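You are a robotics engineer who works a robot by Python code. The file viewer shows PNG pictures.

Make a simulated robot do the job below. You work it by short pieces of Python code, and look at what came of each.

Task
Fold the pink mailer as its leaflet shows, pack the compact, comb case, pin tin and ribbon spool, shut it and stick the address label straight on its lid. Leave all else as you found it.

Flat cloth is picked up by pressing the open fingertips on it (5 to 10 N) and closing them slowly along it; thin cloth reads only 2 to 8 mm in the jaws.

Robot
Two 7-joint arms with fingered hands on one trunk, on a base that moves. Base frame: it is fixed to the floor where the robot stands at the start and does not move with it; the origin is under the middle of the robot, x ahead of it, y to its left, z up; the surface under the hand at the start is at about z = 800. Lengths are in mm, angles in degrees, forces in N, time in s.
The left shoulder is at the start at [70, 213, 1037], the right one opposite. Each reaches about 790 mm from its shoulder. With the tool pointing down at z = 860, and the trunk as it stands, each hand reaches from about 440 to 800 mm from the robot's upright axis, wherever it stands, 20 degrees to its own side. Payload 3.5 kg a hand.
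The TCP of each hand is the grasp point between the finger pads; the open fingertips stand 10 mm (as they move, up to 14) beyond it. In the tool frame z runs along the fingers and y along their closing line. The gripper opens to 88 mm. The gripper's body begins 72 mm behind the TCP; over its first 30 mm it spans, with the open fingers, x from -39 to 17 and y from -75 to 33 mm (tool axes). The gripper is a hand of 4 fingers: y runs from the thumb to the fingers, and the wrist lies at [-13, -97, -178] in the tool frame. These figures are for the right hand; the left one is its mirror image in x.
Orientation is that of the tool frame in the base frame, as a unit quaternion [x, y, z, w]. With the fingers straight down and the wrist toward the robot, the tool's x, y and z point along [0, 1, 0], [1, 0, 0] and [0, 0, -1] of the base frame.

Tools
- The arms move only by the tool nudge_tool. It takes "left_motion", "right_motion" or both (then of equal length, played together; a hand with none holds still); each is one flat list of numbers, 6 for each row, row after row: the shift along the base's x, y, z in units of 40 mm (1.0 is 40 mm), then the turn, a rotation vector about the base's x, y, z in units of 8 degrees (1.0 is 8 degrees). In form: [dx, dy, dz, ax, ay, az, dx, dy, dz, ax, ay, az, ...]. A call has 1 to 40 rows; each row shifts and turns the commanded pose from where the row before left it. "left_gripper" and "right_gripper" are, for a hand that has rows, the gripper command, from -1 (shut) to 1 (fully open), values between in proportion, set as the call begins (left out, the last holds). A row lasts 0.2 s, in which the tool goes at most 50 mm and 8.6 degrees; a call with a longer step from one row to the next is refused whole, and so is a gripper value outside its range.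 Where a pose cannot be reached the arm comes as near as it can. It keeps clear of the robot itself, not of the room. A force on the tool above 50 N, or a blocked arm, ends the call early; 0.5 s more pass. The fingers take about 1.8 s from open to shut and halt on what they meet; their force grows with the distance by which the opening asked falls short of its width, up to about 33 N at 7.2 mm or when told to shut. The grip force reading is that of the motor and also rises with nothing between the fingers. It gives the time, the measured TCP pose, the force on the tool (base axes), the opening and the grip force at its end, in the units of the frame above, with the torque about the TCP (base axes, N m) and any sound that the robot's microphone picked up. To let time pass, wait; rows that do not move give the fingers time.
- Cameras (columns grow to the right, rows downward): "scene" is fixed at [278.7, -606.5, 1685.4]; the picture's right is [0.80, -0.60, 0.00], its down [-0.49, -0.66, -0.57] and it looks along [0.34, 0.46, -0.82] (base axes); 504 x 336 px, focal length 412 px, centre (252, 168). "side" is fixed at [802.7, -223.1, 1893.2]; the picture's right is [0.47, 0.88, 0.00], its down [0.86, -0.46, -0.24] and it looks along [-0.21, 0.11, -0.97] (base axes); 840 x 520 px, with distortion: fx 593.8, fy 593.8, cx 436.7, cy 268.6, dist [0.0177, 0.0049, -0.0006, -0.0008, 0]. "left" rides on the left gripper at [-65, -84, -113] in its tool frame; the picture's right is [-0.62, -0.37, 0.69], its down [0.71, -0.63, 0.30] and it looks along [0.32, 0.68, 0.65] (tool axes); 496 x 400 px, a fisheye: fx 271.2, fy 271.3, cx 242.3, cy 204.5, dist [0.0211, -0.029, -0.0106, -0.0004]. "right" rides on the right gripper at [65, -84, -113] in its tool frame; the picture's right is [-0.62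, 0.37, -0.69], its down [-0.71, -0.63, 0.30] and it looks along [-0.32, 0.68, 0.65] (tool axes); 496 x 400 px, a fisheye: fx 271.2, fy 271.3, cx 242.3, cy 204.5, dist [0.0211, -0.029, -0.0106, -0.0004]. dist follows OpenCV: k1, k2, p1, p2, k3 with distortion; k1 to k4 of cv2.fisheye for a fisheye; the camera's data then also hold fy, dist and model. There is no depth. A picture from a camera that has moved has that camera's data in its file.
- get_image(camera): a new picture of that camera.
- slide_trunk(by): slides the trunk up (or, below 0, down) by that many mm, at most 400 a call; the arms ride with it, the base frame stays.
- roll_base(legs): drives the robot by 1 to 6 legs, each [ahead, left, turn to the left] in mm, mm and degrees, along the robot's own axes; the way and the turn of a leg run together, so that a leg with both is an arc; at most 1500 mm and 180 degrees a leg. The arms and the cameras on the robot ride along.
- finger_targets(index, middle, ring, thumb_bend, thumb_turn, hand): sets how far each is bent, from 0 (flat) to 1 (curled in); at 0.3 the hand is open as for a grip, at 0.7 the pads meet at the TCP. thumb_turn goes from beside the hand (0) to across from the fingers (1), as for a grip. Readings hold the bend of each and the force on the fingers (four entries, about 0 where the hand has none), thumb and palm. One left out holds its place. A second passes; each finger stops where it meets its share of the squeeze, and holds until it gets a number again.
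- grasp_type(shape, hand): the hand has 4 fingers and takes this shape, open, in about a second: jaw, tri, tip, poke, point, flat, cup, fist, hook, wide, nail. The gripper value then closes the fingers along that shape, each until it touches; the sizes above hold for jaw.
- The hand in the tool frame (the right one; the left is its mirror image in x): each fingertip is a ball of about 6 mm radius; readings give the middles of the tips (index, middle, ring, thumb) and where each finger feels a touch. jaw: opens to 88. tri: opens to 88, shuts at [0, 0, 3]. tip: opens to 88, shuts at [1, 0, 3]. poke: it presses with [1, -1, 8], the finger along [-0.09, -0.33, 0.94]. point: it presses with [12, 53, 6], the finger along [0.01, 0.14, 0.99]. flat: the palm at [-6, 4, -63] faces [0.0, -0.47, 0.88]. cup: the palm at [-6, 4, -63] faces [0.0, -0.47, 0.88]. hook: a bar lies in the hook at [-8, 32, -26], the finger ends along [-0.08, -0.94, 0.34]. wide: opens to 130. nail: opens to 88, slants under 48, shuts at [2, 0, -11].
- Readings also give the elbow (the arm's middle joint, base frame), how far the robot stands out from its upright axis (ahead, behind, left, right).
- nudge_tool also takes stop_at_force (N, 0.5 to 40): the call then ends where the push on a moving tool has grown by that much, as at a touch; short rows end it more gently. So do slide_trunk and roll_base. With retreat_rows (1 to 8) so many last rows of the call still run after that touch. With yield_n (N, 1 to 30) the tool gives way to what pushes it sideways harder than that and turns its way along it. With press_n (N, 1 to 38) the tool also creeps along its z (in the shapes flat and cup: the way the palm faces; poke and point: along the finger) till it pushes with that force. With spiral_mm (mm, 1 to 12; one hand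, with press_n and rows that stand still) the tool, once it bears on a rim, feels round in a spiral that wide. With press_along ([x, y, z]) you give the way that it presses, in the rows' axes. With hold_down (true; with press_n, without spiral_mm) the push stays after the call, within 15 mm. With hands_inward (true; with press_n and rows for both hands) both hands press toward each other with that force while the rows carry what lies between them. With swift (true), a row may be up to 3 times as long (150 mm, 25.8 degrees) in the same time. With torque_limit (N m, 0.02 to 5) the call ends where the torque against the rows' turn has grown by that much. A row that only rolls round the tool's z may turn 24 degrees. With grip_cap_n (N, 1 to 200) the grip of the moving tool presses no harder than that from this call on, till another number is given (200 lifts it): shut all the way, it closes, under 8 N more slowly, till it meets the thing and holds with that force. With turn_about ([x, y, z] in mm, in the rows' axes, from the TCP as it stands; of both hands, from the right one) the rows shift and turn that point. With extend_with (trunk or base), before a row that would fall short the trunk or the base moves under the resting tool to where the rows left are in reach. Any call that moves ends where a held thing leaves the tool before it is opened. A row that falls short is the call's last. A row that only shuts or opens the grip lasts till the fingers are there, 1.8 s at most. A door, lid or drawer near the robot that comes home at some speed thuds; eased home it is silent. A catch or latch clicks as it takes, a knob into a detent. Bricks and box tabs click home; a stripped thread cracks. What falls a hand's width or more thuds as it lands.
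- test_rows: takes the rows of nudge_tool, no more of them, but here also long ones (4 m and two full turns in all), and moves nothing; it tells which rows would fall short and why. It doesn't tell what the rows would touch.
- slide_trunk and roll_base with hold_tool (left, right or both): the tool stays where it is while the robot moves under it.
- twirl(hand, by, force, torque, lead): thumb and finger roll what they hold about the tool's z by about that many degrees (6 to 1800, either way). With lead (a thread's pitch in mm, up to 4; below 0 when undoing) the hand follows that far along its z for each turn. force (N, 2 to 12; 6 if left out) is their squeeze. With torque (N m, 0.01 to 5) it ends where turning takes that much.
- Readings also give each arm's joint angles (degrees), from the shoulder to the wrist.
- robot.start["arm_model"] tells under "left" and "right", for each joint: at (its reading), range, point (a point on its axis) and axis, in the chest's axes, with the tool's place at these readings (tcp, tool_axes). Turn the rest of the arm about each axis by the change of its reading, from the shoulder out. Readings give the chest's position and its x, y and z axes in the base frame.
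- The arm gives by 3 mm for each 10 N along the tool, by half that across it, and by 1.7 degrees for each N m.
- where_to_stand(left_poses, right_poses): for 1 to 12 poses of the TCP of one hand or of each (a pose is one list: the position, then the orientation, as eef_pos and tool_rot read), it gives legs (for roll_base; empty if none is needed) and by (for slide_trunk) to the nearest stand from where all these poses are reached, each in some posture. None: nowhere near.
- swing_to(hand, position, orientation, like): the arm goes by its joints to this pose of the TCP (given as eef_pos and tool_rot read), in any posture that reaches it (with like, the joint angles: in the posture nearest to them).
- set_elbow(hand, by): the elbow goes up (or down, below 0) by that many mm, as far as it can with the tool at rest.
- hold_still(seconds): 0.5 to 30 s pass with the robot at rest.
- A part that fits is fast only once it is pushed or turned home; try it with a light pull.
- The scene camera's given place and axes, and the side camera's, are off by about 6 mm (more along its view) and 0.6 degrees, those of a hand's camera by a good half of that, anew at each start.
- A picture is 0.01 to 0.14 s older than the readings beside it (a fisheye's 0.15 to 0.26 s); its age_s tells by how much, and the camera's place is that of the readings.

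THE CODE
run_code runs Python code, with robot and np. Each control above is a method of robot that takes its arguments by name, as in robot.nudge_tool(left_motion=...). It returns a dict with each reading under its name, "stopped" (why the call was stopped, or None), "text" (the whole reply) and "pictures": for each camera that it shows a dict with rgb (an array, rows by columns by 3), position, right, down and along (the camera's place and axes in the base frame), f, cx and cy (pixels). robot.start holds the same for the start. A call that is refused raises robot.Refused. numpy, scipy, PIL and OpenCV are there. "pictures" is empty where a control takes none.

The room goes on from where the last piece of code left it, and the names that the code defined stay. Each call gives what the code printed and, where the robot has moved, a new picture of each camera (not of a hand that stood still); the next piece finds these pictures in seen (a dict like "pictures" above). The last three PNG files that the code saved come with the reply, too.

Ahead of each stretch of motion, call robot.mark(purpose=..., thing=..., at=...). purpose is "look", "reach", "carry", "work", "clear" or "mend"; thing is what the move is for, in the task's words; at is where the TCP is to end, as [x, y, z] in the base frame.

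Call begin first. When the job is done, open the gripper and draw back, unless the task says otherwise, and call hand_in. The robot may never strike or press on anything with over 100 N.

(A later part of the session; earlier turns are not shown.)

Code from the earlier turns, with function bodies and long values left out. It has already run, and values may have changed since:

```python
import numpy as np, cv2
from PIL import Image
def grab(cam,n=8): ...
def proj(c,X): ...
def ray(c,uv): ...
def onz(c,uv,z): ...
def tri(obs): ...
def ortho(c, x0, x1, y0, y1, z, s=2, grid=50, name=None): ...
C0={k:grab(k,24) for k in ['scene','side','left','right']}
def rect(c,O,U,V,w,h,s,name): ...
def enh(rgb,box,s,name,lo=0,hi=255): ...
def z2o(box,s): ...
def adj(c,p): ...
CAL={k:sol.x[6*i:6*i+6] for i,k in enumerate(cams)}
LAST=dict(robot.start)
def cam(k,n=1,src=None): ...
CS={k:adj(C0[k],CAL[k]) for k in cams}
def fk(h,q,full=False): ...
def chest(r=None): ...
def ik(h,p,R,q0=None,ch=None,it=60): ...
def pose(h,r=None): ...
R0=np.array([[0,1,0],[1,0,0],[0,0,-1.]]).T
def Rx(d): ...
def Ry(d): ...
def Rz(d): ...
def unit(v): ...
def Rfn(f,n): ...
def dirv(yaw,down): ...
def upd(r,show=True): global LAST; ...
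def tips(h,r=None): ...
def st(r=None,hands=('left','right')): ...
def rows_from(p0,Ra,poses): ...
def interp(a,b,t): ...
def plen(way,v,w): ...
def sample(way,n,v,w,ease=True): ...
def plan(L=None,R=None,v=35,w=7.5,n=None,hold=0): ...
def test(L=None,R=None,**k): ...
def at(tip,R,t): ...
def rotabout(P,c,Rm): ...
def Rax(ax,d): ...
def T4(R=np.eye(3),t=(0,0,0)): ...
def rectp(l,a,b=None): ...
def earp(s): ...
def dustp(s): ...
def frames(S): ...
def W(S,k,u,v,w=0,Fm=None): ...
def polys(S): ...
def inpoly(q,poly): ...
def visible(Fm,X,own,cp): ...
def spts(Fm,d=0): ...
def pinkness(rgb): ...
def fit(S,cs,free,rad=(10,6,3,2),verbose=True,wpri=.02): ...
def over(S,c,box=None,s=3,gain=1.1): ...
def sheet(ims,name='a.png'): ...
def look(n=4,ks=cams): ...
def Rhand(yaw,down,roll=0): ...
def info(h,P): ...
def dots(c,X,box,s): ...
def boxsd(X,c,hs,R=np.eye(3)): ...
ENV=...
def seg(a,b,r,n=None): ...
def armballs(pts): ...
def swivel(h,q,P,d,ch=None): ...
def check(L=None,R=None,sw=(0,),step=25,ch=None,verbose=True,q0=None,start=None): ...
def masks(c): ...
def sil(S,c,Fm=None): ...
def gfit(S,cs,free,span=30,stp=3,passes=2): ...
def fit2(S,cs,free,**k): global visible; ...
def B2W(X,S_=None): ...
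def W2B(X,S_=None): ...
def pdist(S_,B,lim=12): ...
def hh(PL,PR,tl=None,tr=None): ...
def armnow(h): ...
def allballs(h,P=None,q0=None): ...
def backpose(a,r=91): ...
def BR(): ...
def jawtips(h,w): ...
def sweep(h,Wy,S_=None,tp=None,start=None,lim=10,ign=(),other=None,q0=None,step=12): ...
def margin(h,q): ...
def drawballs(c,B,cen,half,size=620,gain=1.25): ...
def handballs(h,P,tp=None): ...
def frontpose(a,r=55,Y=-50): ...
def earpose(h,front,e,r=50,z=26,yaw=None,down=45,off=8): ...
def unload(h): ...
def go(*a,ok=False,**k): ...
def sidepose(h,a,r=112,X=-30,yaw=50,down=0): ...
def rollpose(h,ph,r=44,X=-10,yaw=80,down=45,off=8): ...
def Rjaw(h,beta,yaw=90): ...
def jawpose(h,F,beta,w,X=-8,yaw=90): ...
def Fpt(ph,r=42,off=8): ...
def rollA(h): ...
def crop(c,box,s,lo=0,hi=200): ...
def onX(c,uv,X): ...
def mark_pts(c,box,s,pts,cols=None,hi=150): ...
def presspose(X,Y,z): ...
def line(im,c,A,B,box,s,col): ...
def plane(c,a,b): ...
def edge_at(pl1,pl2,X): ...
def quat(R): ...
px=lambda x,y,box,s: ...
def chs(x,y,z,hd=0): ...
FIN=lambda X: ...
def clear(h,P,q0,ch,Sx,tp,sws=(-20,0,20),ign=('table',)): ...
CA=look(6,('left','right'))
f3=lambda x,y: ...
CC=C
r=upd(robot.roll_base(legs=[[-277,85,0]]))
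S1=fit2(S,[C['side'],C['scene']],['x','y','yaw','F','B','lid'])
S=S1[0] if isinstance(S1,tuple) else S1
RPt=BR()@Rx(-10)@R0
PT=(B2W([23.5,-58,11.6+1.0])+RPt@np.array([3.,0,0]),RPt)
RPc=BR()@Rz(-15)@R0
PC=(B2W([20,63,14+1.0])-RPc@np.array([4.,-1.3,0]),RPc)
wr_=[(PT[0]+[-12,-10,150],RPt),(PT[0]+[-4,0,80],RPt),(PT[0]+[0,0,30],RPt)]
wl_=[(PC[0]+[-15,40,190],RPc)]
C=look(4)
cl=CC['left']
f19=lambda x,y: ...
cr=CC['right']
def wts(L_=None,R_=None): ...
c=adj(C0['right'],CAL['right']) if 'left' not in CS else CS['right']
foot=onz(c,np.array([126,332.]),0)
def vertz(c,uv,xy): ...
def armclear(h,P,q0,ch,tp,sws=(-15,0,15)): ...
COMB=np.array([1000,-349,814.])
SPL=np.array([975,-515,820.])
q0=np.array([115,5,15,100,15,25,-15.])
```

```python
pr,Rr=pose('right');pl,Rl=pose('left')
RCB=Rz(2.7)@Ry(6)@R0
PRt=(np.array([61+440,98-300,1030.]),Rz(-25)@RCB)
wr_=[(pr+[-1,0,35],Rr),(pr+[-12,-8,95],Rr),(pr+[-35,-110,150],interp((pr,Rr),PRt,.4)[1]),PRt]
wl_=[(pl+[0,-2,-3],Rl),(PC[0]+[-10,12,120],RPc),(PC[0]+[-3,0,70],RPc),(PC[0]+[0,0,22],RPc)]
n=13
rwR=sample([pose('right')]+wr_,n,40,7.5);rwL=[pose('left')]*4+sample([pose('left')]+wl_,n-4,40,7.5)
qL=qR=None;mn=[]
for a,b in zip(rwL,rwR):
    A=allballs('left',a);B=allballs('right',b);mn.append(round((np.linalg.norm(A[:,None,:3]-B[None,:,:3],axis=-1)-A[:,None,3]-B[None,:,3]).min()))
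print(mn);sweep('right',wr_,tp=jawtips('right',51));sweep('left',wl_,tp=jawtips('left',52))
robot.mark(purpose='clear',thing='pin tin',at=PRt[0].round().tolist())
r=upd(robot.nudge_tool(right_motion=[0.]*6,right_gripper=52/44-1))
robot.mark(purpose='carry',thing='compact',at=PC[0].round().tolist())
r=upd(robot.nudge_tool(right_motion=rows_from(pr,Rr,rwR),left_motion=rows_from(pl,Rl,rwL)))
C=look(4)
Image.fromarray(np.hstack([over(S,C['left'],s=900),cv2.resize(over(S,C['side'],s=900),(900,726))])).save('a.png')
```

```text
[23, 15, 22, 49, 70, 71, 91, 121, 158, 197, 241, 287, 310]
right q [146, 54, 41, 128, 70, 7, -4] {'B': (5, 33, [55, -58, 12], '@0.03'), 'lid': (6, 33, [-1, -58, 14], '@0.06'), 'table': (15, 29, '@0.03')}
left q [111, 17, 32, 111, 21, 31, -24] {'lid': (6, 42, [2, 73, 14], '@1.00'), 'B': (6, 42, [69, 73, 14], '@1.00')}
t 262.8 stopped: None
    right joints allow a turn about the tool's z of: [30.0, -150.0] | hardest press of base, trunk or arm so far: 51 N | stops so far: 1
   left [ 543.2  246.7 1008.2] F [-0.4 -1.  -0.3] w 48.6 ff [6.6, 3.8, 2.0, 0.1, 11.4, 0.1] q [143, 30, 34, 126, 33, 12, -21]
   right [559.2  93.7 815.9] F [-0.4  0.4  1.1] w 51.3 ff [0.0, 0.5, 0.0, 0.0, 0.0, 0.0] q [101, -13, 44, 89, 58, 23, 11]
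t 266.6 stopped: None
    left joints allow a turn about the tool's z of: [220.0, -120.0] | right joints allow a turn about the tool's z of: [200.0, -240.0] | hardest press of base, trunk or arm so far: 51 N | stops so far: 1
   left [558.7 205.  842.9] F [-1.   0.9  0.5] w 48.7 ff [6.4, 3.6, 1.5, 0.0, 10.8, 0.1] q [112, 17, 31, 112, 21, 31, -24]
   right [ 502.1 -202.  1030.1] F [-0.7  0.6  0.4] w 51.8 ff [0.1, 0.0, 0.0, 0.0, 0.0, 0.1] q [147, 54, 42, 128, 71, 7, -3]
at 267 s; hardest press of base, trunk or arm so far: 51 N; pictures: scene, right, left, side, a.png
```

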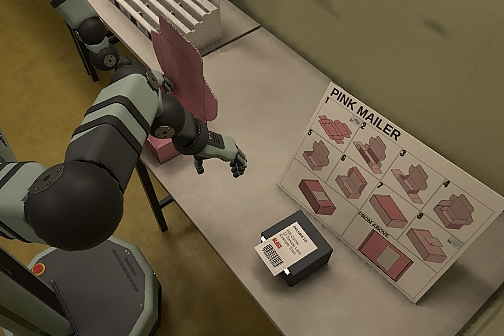

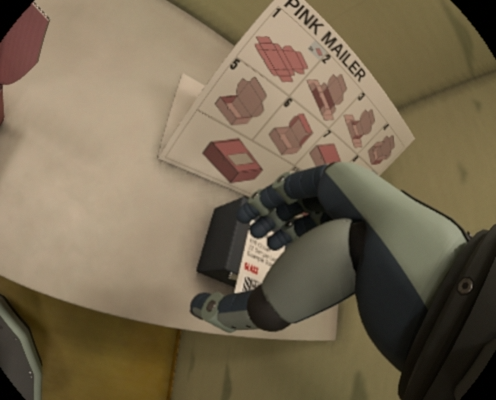

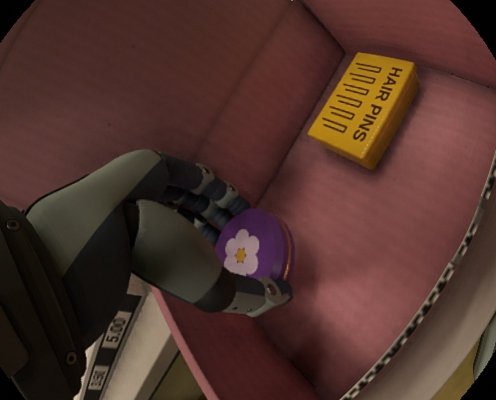

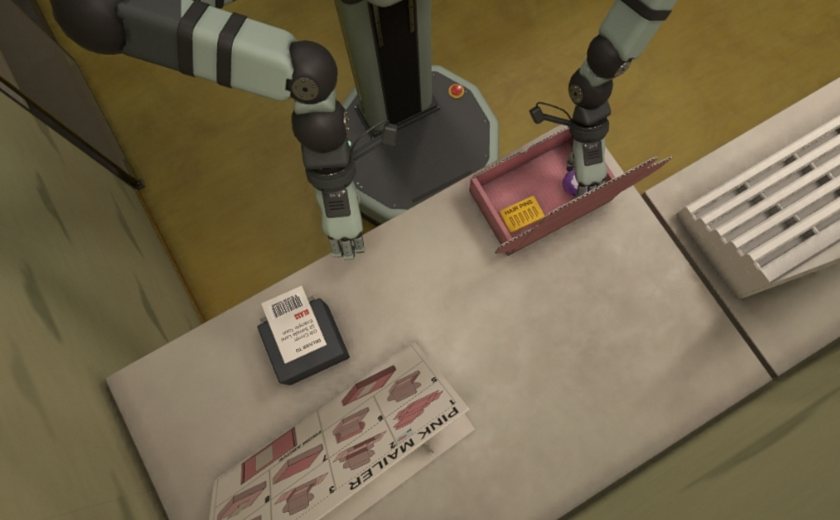

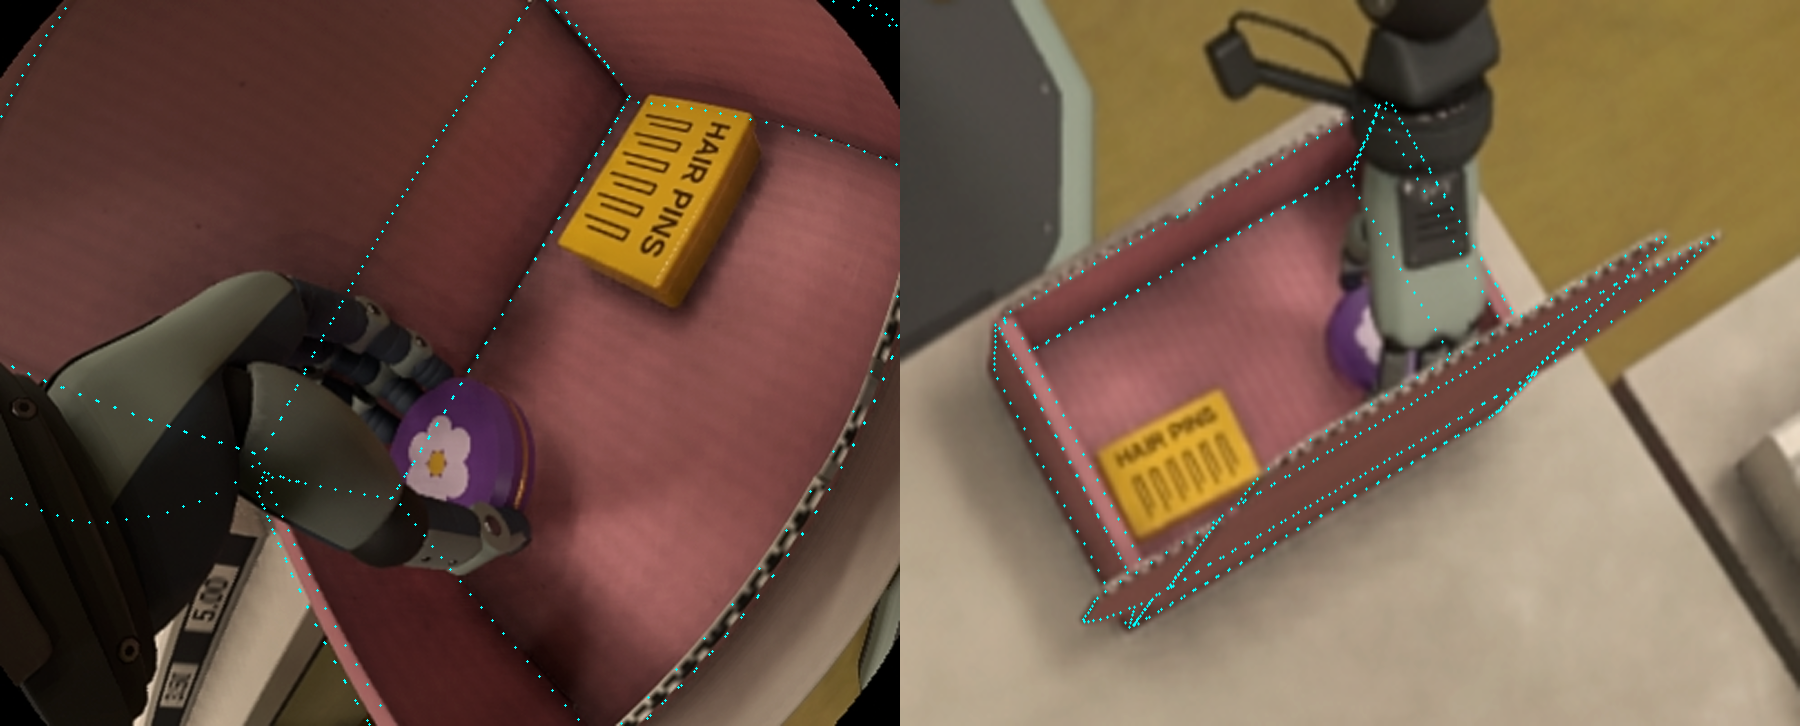

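```python
pc=PC[0]+[0,3,0]
sweep('left',[(pc,RPc)],tp=jawtips('left',62))
go(L=[(pc+[0,0,8],RPc),(pc+[0,0,-4],RPc)],n=4,stop_at_force=3)
print(LAST['right_elbow'],LAST['stands out'])
pl,Rl=pose('left')
RSP=Rz(-80)@R0
PLt=(np.array([61+450,98+130,1035.]),Rz(25)@RSP)
wl_=[(pl+[-1,0,35],Rl),(pl+[-12,2,95],Rl),PLt]
sweep('left',wl_,tp=jawtips('left',61))
robot.mark(purpose='clear',thing='compact',at=PLt[0].round().tolist())
r=upd(robot.nudge_tool(left_motion=[0.]*6,left_gripper=61/44-1))
go(L=wl_,v=40)
print(LAST['left_elbow'],LAST['right_elbow'],LAST['trunk travel left (down, up)'])
C=look(4)
Image.fromarray(np.hstack([over(S,C['left'],s=900),cv2.resize(over(S,C['side'],s=900),(900,726))])).save('a.png')
```

```text
left q [108, 17, 29, 109, 18, 32, -26] {'B': (3, 42, [60, 73, 11], '@0.50'), 'lid': (4, 42, [-1, 72, 11], '@0.25'), 'table': (8, 29, '@1.00'), 'floor': (6, 29, [54, 48, 12], '@1.00')}
t 268.6 stopped: stopped in row 4 (left hand): the force on the tool changed by as much as was asked; the commanded pose now lies on the row's line, as far along as the tool got
    left joints allow a turn about the tool's z of: [220.0, -120.0] | hardest press of base, trunk or arm so far: 51 N | stops so far: 1 | stopped in row 4 (left hand): the force on the tool changed by as much as was asked; the commanded pose now lies on the row's line, as far along as the tool got
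   left [555.  210.9 817.7] F [-0.4 -0.1 -0.1] w 48.1 ff [6.1, 3.3, 1.9, 0.0, 10.7, 0.1] q [108, 17, 30, 110, 18, 33, -26]
   right [ 502.6 -202.3 1030. ] F [0.1 0.3 0.1] w 51.8 ff [0.1, 0.0, 0.0, 0.0, 0.0, 0.0] q [146, 54, 42, 128, 71, 7, -3]
[253.9, -341.7, 1332.9] [553.0, 265.0, 354.0, 514.0]
left q [146, 39, 30, 123, 17, -12, -63] {'B': (7, 42, [58, 77, 14], '@0.05'), 'lid': (8, 42, [1, 77, 15], '@0.10'), 'table': (17, 29, '@0.05')}
t 270.1 stopped: None
    left joints allow a turn about the tool's z of: [220.0, -120.0] | hardest press of base, trunk or arm so far: 51 N | stops so far: 1
   left [554.8 211.  817.3] F [-0.5 -0.5  0.3] w 61.6 ff [0.0, 0.0, 0.1, 0.0, 0.1, 0.0] q [108, 17, 30, 110, 18, 33, -26]
   right [ 502.5 -202.3 1030.1] F [-0.3 -0.4 -1. ] w 51.8 ff [0.0, 0.0, 0.0, 0.1, 0.0, 0.0] q [147, 54, 42, 128, 71, 7, -3]
t 272.4 stopped: None
    left joints allow a turn about the tool's z of: [150.0, -170.0] | hardest press of base, trunk or arm so far: 51 N | stops so far: 1
   left [ 512.4  228.7 1033.7] F [-0.6 -0.2  0.4] w 61.0 ff [0.0, 0.0, 0.0, 0.0, 0.0, 0.1] q [147, 38, 29, 123, 16, -12, -64]
   right [ 502.6 -201.9 1030.2] F [0.4 0.3 0.5] w 51.8 ff [0.0, 0.0, 0.1, 0.1, 0.0, 0.0] q [146, 53, 42, 128, 70, 7, -3]
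[284.4, 482.9, 1371.6] [253.1, -337.9, 1335.3] [-749.0, 91.0]
at 272 s; hardest press of base, trunk or arm so far: 51 N; pictures: scene, left, side, a.png
```

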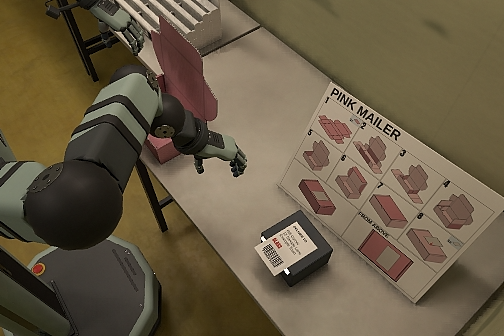

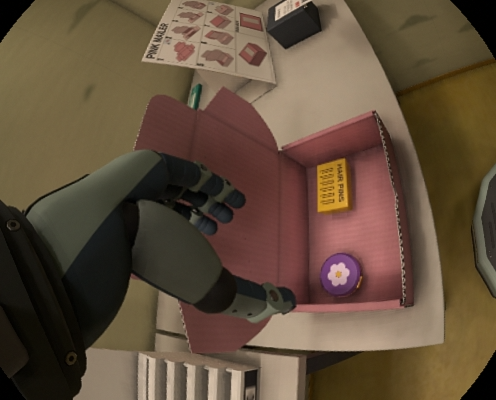

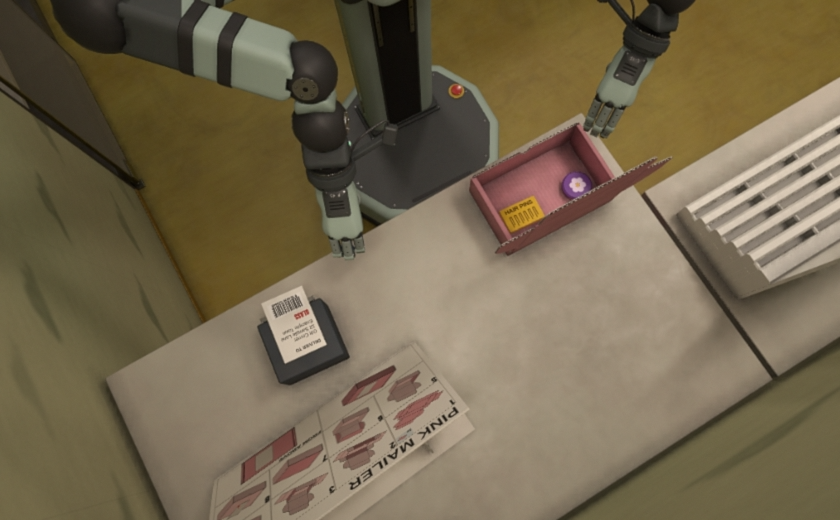

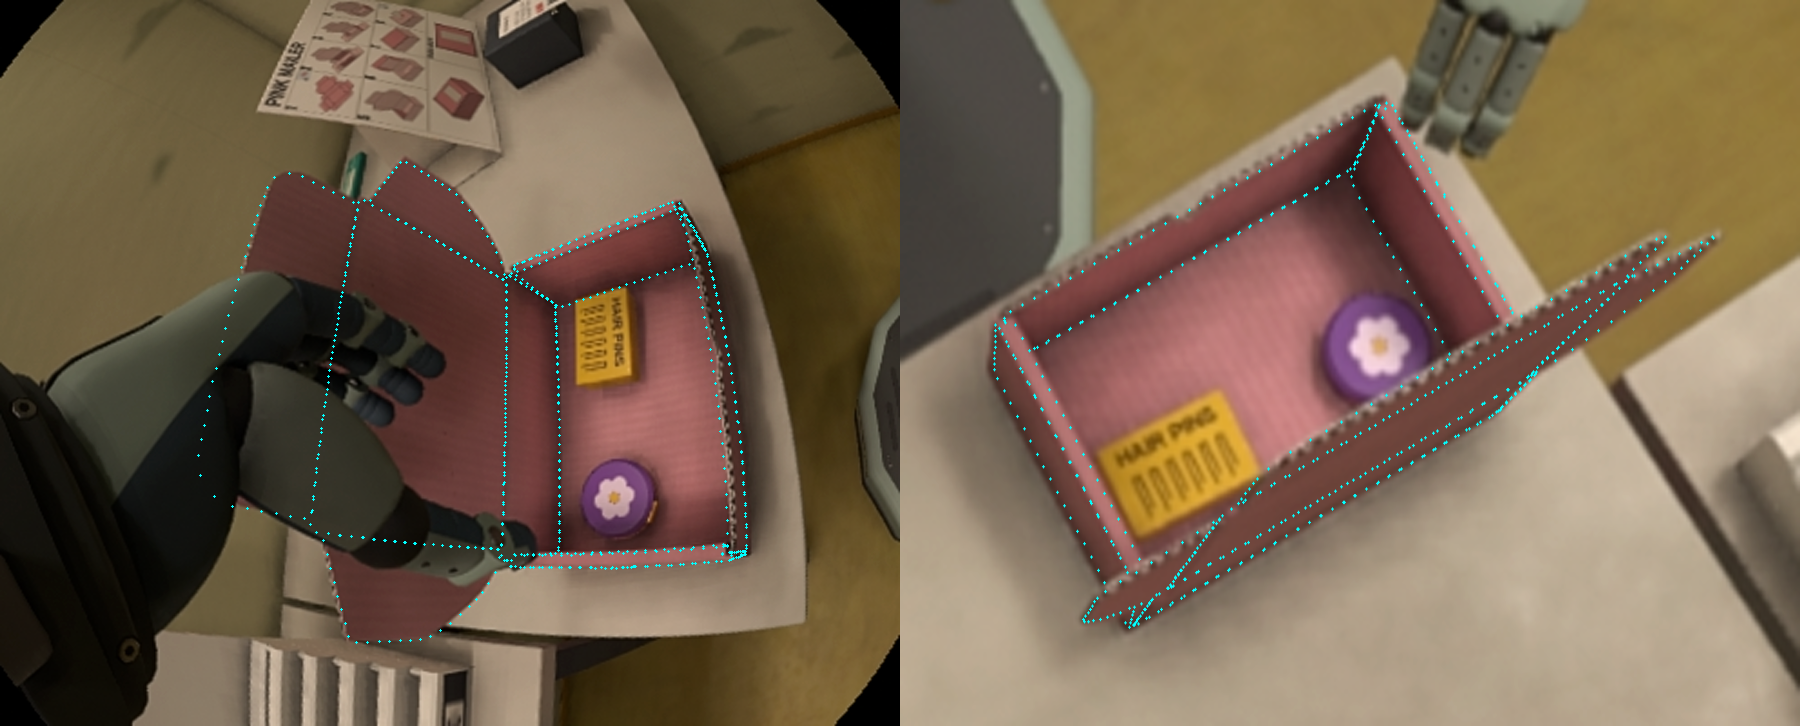

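```python
def rel2w(P,base):
    x,y,hd,dz=base;b0=LAST['robot x, y, heading'];R_=Rz(hd-b0[2])
    return (np.array([x,y,0])+R_@(P[0]-[b0[0],b0[1],0])+[0,0,dz],R_@P[1])
def simway(h,start,way,q,ch,tp,keys=('leaflet','fin','wall','wallR'),step=15,extra=None):
    Wy=[start]+way;n=int(plen(Wy,step,5).sum())+2;best={}
    for i,P in enumerate(sample(Wy,n,step,5,False)):
        q,e,ea,pts=ik(h,*P,q0=q,ch=ch);B=np.r_[handballs(h,P,tp),armballs(pts),seg(pts[0],pts[2],65)];B[np.argmin(np.linalg.norm(B[:,:3]-pts[3],axis=1)),3]=62
        for k in keys:
            d=ENV[k](B[:,:3])-B[:,3]
            if d.min()<best.get(k,(70,))[0]: best[k]=(round(d.min()),int(d.argmin()),round((i+1)/n,2))
        if e+3*ea>2: best['IK']=(round(e+3*ea),round((i+1)/n,2))
    print('  ',h,np.round(q).astype(int).tolist(),'elbow',pts[3].round(),best);return q
qr=np.array(LAST['right_joint angles']);ql=np.array(LAST['left_joint angles'])
for s in (0,-15,-30,-45,-60):
    q=swivel('right',qr,pose('right'),s);print(s,q.round(),ik('right',*pose('right'),q0=q)[3][3].round())
A=(435,-265,25,88);chA=chs(A[0],A[1],1187+88,A[2])
for s in (0,-25,-45):
    q=swivel('right',qr,pose('right'),s);P0_=rel2w(pose('right'),A);print(s,P0_[0].round())
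    q=simway('right',P0_,[(COMB+[0,0,230],RCB),(COMB,RCB)],q,chA,jawtips('right',52))
Bs=(435,-300,-25,88);chB=chs(Bs[0],Bs[1],1187+88,Bs[2])
for s in (0,-25,-45):
    q=swivel('left',ql,pose('left'),s);P0_=rel2w(pose('left'),Bs);print(s,P0_[0].round())
    q=simway('left',P0_,[(SPL+[0,0,270],RSP),(SPL,RSP)],q,chB,jawtips('left',70))
```

```text
0 [146.  53.  42. 128.  70.   7.  -3.] [ 258. -340. 1334.]
-15 [152.  48.  32. 128.  62.   5.  -2.] [ 252. -324. 1359.]
-30 [157.  42.  23. 128.  54.   4.  -1.] [ 247. -303. 1385.]
-45 [160.  35.  15. 129.  44.   2.   1.] [ 244. -277. 1409.]
-60 [162.  27.   7. 129.  34.   1.   3.] [ 244. -245. 1429.]
0 [ 962. -349. 1118.]
   right [91, 41, 34, 95, 25, 33, -19] elbow [ 877. -497. 1256.] {'wall': (18, 33, 1.0), 'leaflet': (27, 84, 1.0), 'fin': (48, 20, 0.82)}
-25 [ 962. -349. 1118.]
   right [95, 36, 25, 95, 21, 31, -13] elbow [ 882. -471. 1270.] {'wall': (18, 33, 1.0), 'leaflet': (27, 84, 1.0), 'fin': (48, 20, 0.82)}
-45 [ 962. -349. 1118.]
   right [97, 30, 17, 96, 17, 30, -7] elbow [ 885. -445. 1280.] {'wall': (18, 33, 1.0), 'leaflet': (27, 85, 1.0), 'fin': (48, 20, 0.82)}
0 [ 899. -371. 1122.]
   left [82, 5, 33, 55, -2, -11, -69] elbow [ 856. -247. 1210.] {'wall': (64, 94, 1.0), 'leaflet': (27, 20, 0.71), 'fin': (48, 19, 0.84)}
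-25 [ 899. -371. 1122.]
   left [84, 2, 23, 54, -10, -11, -60] elbow [ 852. -260. 1216.] {'wall': (64, 94, 1.0), 'leaflet': (27, 20, 0.71), 'fin': (48, 19, 0.84)}
-45 [ 899. -371. 1122.]
   left [85, -1, 15, 54, -16, -9, -52] elbow [ 847. -272. 1220.] {'wall': (64, 94, 1.0), 'leaflet': (27, 20, 0.71), 'fin': (48, 19, 0.84)}
at 272 s; hardest press of base, trunk or arm so far: 51 N; pictures: none, as the robot has not moved
```

```python
def arcleg(x,y,hd):
    b=LAST['robot x, y, heading'];th=hd-b[2];D=Rz(-b[2]-th/2)@np.array([x-b[0],y-b[1],0]);k=np.sinc(np.radians(th/2)/np.pi)
    return [float(D[0]/k),float(D[1]/k),float(th)]
def rollcheck(leg,dz=0,extra=(),lim=70):
    b=np.array(LAST['robot x, y, heading']);B0=np.r_[allballs('left'),allballs('right'),[np.r_[LAST['left_elbow'],70],np.r_[LAST['right_elbow'],70]]]
    for e_ in extra: B0=np.r_[B0,[e_]]
    cp,cR=chest();B0=np.r_[B0,[np.r_[cp+cR@[67,s_*213,0],70] for s_ in(1,-1)]]
    best={};pos=b[:2].copy();hd=b[2];N=60
    for i in range(N):
        pos=pos+(Rz(hd+leg[2]/N/2)@np.array([leg[0],leg[1],0])/N)[:2];hd+=leg[2]/N
        B=B0.copy();B[:,:3]=np.r_[pos,dz]+(B0[:,:3]-[b[0],b[1],0])@Rz(hd-b[2]).T
        d={k:(f(B[:,:3])-B[:,3]).min() for k,f in ENV.items()};d.update({k:v[0] for k,v in pdist(S,B,lim).items()})
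        col=np.r_[pos,790]+np.array([[-70,-105,0],[-70,105,0]])@Rz(hd).T;d['column']=ENV['table'](col).min()
        d['legs']=min(np.linalg.norm(pos-[500,-678]),np.linalg.norm(pos-[462,275]))-265-20;d['base-wall']=pos[1]+745-265
        for k,v in d.items():
            if v<best.get(k,(lim,))[0]: best[k]=(round(v),round((i+1)/N,2))
    print('ends',pos.round(),round(hd),best)
leg=arcleg(435,-265,25);print(leg);rollcheck(leg,88)
robot.mark(purpose='reach',thing='comb case',at=[1000,-349,814])
r=upd(robot.slide_trunk(by=88))
if r['stopped']: raise RuntimeError
```

```text
[289.1009559760551, -438.35201924645327, 25.1]
ends [ 435. -265.] 25 {'tuck': (35, 0.35), 'leaflet': (40, 0.67), 'column': (37, 1.0), 'wall': (56, 1.0)}
t 274.0 stopped: None
    hardest press of base, trunk or arm so far: 51 N | stops so far: 1
   left [ 513.7  228.2 1122.2] F [ 0.1 -0.1  0. ] w 61.0 ff [0.0, 0.1, 0.1, 0.0, 0.0, 0.1] q [146, 39, 30, 123, 17, -12, -64]
   right [ 502.9 -202.8 1117. ] F [-0.4 -0.3  0.3] w 51.8 ff [0.0, 0.0, 0.0, 0.0, 0.0, 0.0] q [146, 54, 42, 128, 70, 7, -3]
at 274 s; hardest press of base, trunk or arm so far: 51 N; pictures: scene, right, left, side
```

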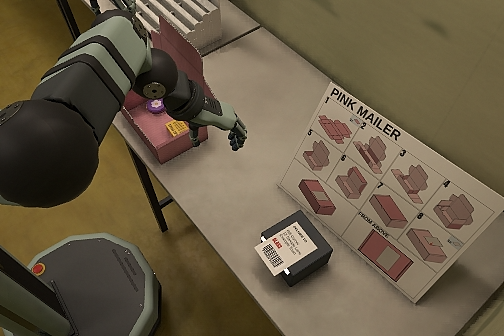

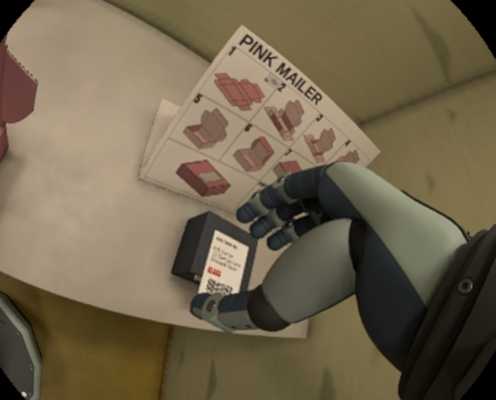

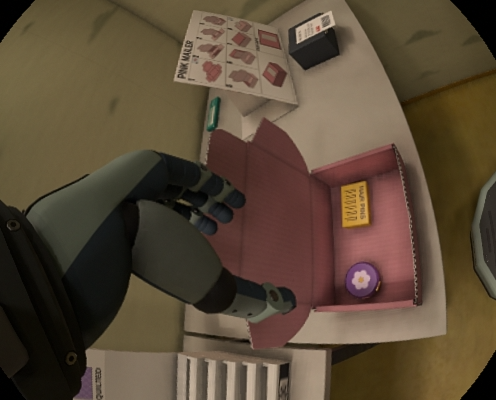

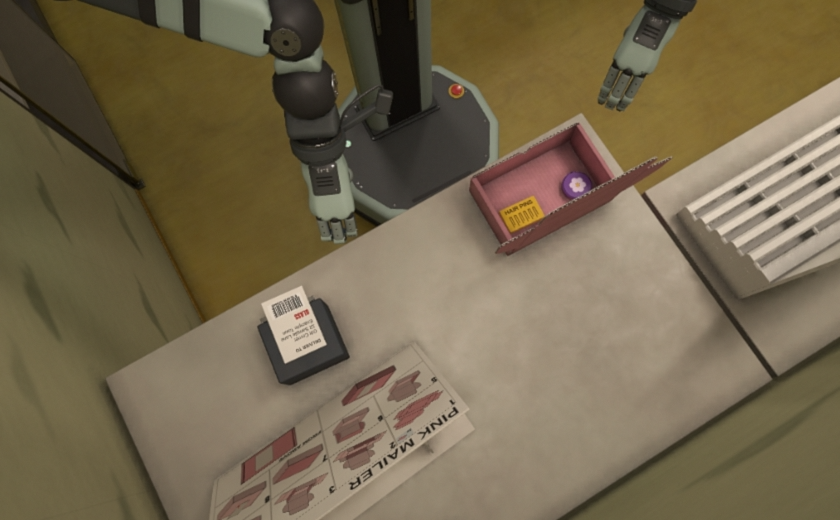

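```python
r=upd(robot.roll_base(legs=[arcleg(433,-265,25)]));print(LAST['robot x, y, heading'],LAST['chest position'])
C=look(10,('left','right'));CD=C
Image.fromarray(np.hstack([cv2.resize(C[k]['rgb'],None,fx=1.9,fy=1.9,interpolation=cv2.INTER_CUBIC) for k in('left','right')])).save('a.png')
print(proj(C['right'],np.array([COMB,SPL])),proj(C['left'],np.array([COMB,SPL])))
```

```text
t 277.5 stopped: None
    hardest press of base, trunk or arm so far: 51 N | stops so far: 1
   left [ 786.    41.6 1121.7] F [-0.4 -0.7 -0.3] w 61.0 ff [0.1, 0.0, 0.0, 0.0, 0.0, 0.0] q [147, 39, 30, 123, 17, -12, -64]
   right [ 956.  -356.  1117.4] F [ 0.5  1.3 -0.6] w 51.8 ff [0.1, 0.0, 0.0, 0.0, 0.1, 0.0] q [146, 54, 42, 128, 70, 7, -3]
[427.3, -266.9, 24.5] [432.6, -263.2, 1273.4]
[[124.8 247.4]
 [188.5 324.3]] [[338.4  77.3]
 [358.2  27.1]]
at 278 s; hardest press of base, trunk or arm so far: 51 N; pictures: scene, right, left, side, a.png
```

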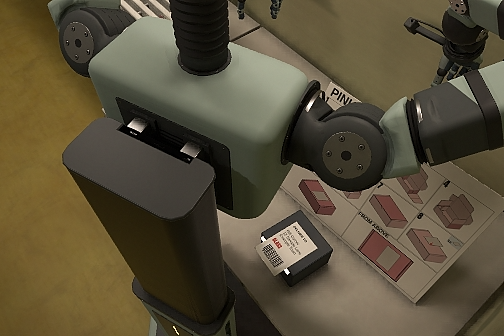

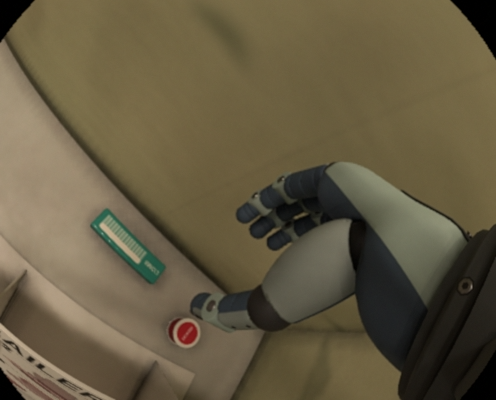

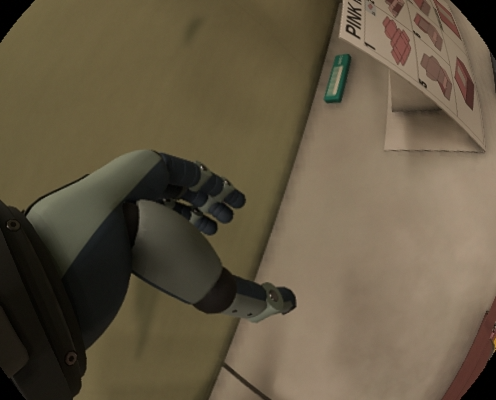

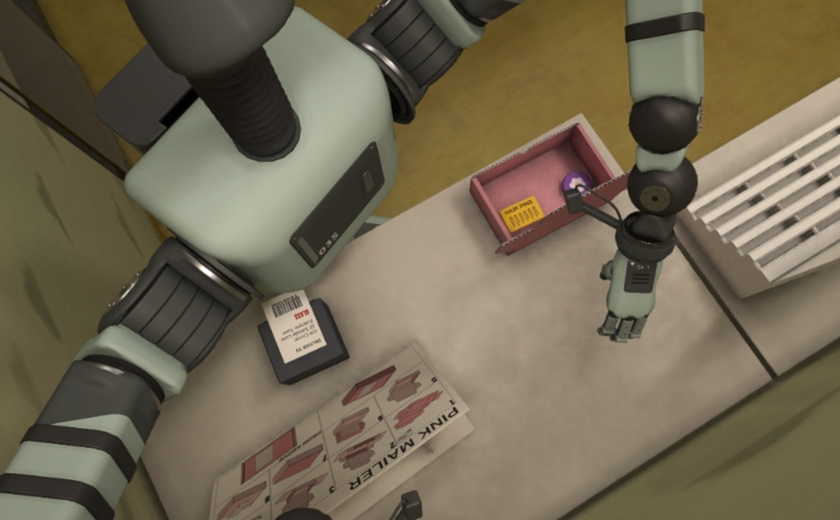

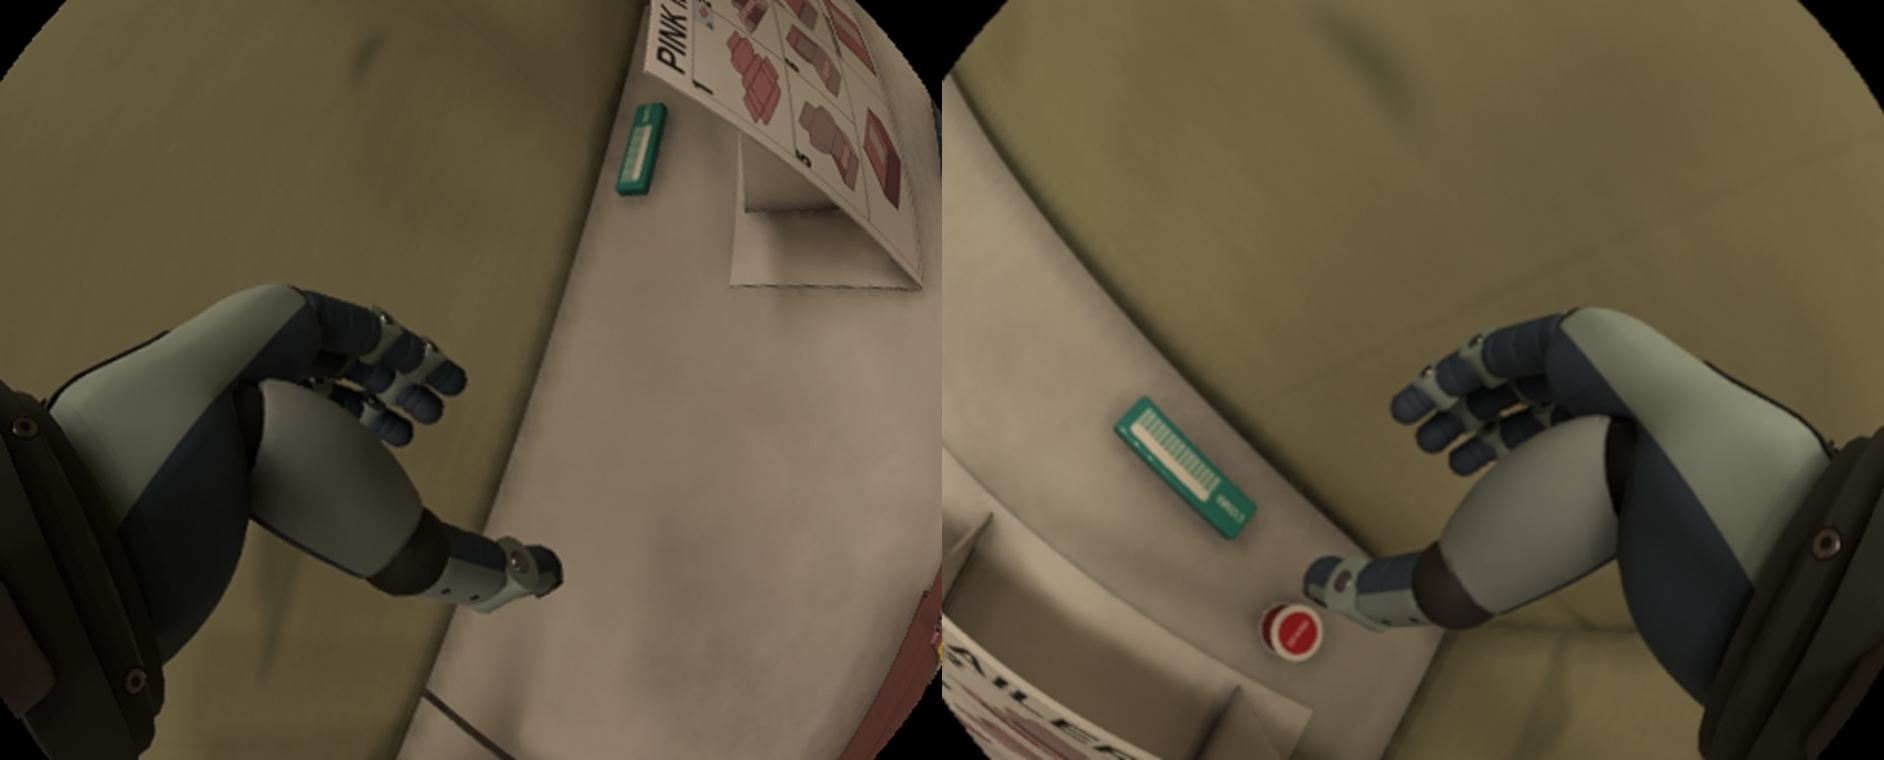

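```python
cl,cr=C['left'],C['right']
Image.fromarray(np.hstack([crop(cr,(82,200,172,290),10,0,200),crop(cr,(154,302,214,362),15,0,220)])).save('a.png')
Image.fromarray(crop(cl,(305,45,370,110),14,0,200)).save('b.png')
print('fins',[onz(cr,f19(u[0]-942,u[1]),804).round() for u in((992,513),(1240,686),(1313,712))])
print('table edge',[onz(cr,f19(u[0]-942,u[1]),802).round() for u in((1040,200),(1180,385),(1370,560))])
```

```text
fins [array([ 861., -261.,  804.]), array([ 890., -513.,  804.]), array([ 908., -593.,  804.])]
table edge [array([1064.,  -77.,  802.]), array([1058., -299.,  802.]), array([1072., -555.,  802.])]
at 278 s; hardest press of base, trunk or arm so far: 51 N; pictures: a.png, b.png
```

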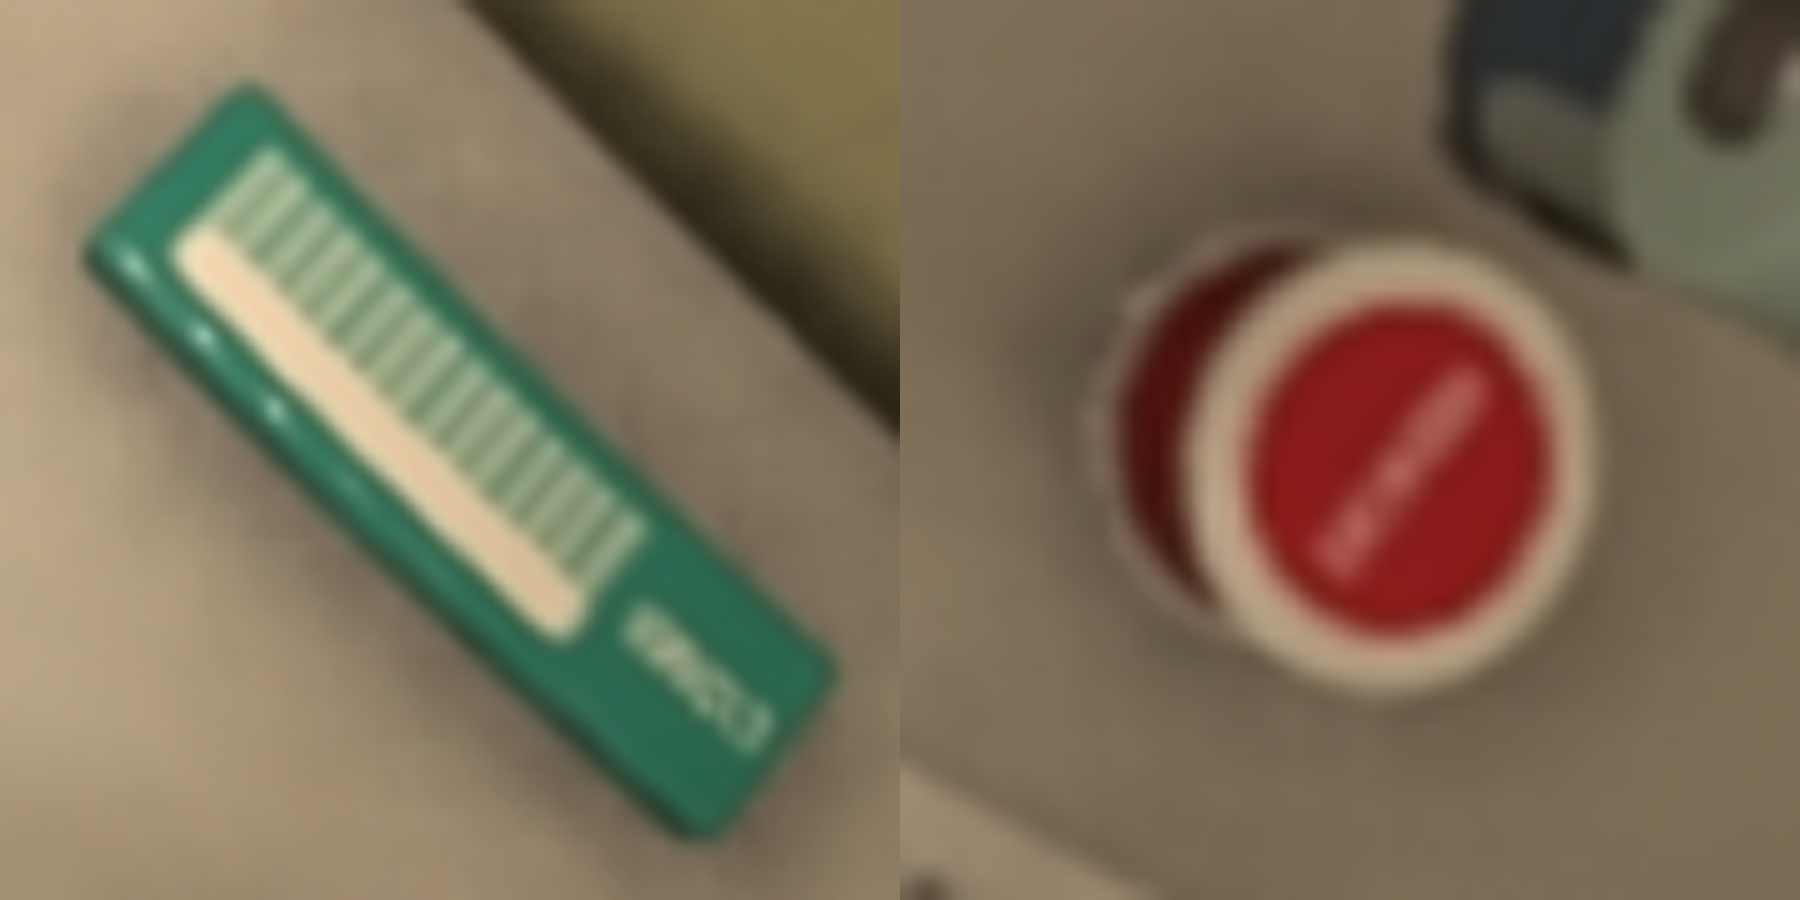

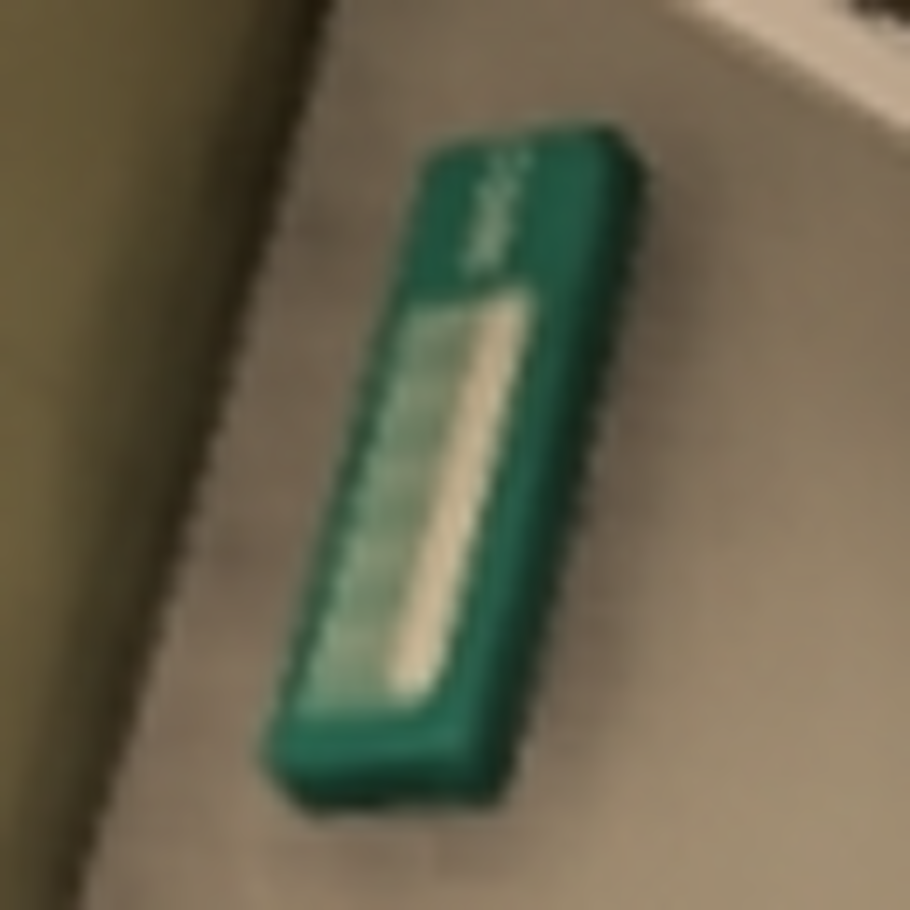

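```python
a=lambda x,y:px(x,y,(82,200),10);b=lambda x,y:px(x,y,(305,45),14);s_=lambda x,y:px(x-900,y,(154,302),15)
for u,v in (((178,255),(420,703)),((562,645),(532,290)),((272,148),(303,712))):
    X,e=tri([(cr,a(*u)),(cl,b(*v))]);print(X.round(1),e)
cc=np.array([onz(cr,a(*u),z) for u,z in(((250,72),816),((848,672),816),((703,850),812),((75,255),812))]);print(cc.round(1),cc.mean(0).round(1),np.linalg.norm(cc-np.roll(cc,1,0),axis=1).round(1))
d=cc[0]-cc[1]+cc[3]-cc[2];print('yaw',np.degrees(np.arctan2(d[1],d[0]))-90)
for zt in (828,832,836):
    ring=np.array([onz(cr,s_(*u),zt) for u in((1185,465),(1605,455),(1410,232),(1385,700))]);print(zt,ring.mean(0).round(1),np.linalg.norm(ring[0]-ring[1]).round(1),np.linalg.norm(ring[2]-ring[3]).round(1))
print('bottom flange',np.array([onz(cr,s_(*u),803) for u in((1088,430),(1290,222),(1200,625))]).round(1))
```

```text
[ 993.8 -295.6  818.1] [array([-0. , -0.2]), array([ 0.1, -0. ])]
[ 994.1 -381.3  819.2] [array([-0.1,  0.1]), array([-0.1, -0. ])]
[1016.1 -294.5  818.7] [array([-0.2,  0.4]), array([-0.3,  0.1])]
[[1023.4 -283.1  816. ]
 [1026.5 -422.1  816. ]
 [ 987.4 -422.7  812. ]
 [ 982.9 -284.5  812. ]] [1005.  -353.1  814. ] [ 40.8 139.   39.3 138.3]
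yaw 1.5689144765591578
828 [ 959.9 -516.6  828. ] 53.6 54.4
832 [ 959.1 -514.4  832. ] 53.1 53.9
836 [ 958.4 -512.2  836. ] 52.5 53.4
bottom flange [[ 944.6 -494.8  803. ]
 [ 979.5 -500.6  803. ]
 [ 934.2 -520.5  803. ]]
at 278 s; hardest press of base, trunk or arm so far: 51 N; pictures: none, as the robot has not moved
```

```python
RCB=Rz(1.5)@Ry(4.5)@R0
GC=(np.array([1005,-353,814.])+RCB@np.array([4.,0,0]),RCB)
wr_=[(GC[0]+[-5,0,235],RCB),(GC[0]+[0,0,45],RCB)]
simway('right',pose('right'),wr_+[GC],np.array(LAST['right_joint angles']),None,jawtips('right',52))
robot.mark(purpose='reach',thing='comb case',at=GC[0].round().tolist())
go(R=wr_,v=38)
print(LAST['right_elbow'])
C=look(6,('left','right'))
a_=mark_pts(C['right'],(0,0,496,400),1.9,[np.r_[c_[:2],817] for c_ in cc],hi=230)
Image.fromarray(np.hstack([cv2.resize(C['left']['rgb'],None,fx=1.9,fy=1.9,interpolation=cv2.INTER_CUBIC),a_])).save('a.png')
```

```text
right [91, 40, 34, 93, 25, 33, -18] elbow [ 871. -493. 1253.] {'wall': (14, 33, 1.0), 'leaflet': (24, 84, 1.0), 'fin': (50, 20, 0.78)}
t 279.8 stopped: None
    right joints allow a turn about the tool's z of: [100.0, -260.0] | hardest press of base, trunk or arm so far: 51 N | stops so far: 1
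   left [ 784.7   41.2 1121.9] F [-0.6 -0.3  0.4] w 61.0 ff [0.0, 0.0, 0.0, 0.0, 0.0, 0.0] q [147, 39, 30, 123, 17, -12, -64]
   right [1004.4 -348.9  857.9] F [-0.2 -0.4  0.4] w 51.8 ff [0.1, 0.0, 0.0, 0.1, 0.0, 0.0] q [99, 43, 33, 101, 31, 34, -16]
[866.3, -507.6, 1291.2]
at 280 s; hardest press of base, trunk or arm so far: 51 N; pictures: scene, right, side, a.png
```

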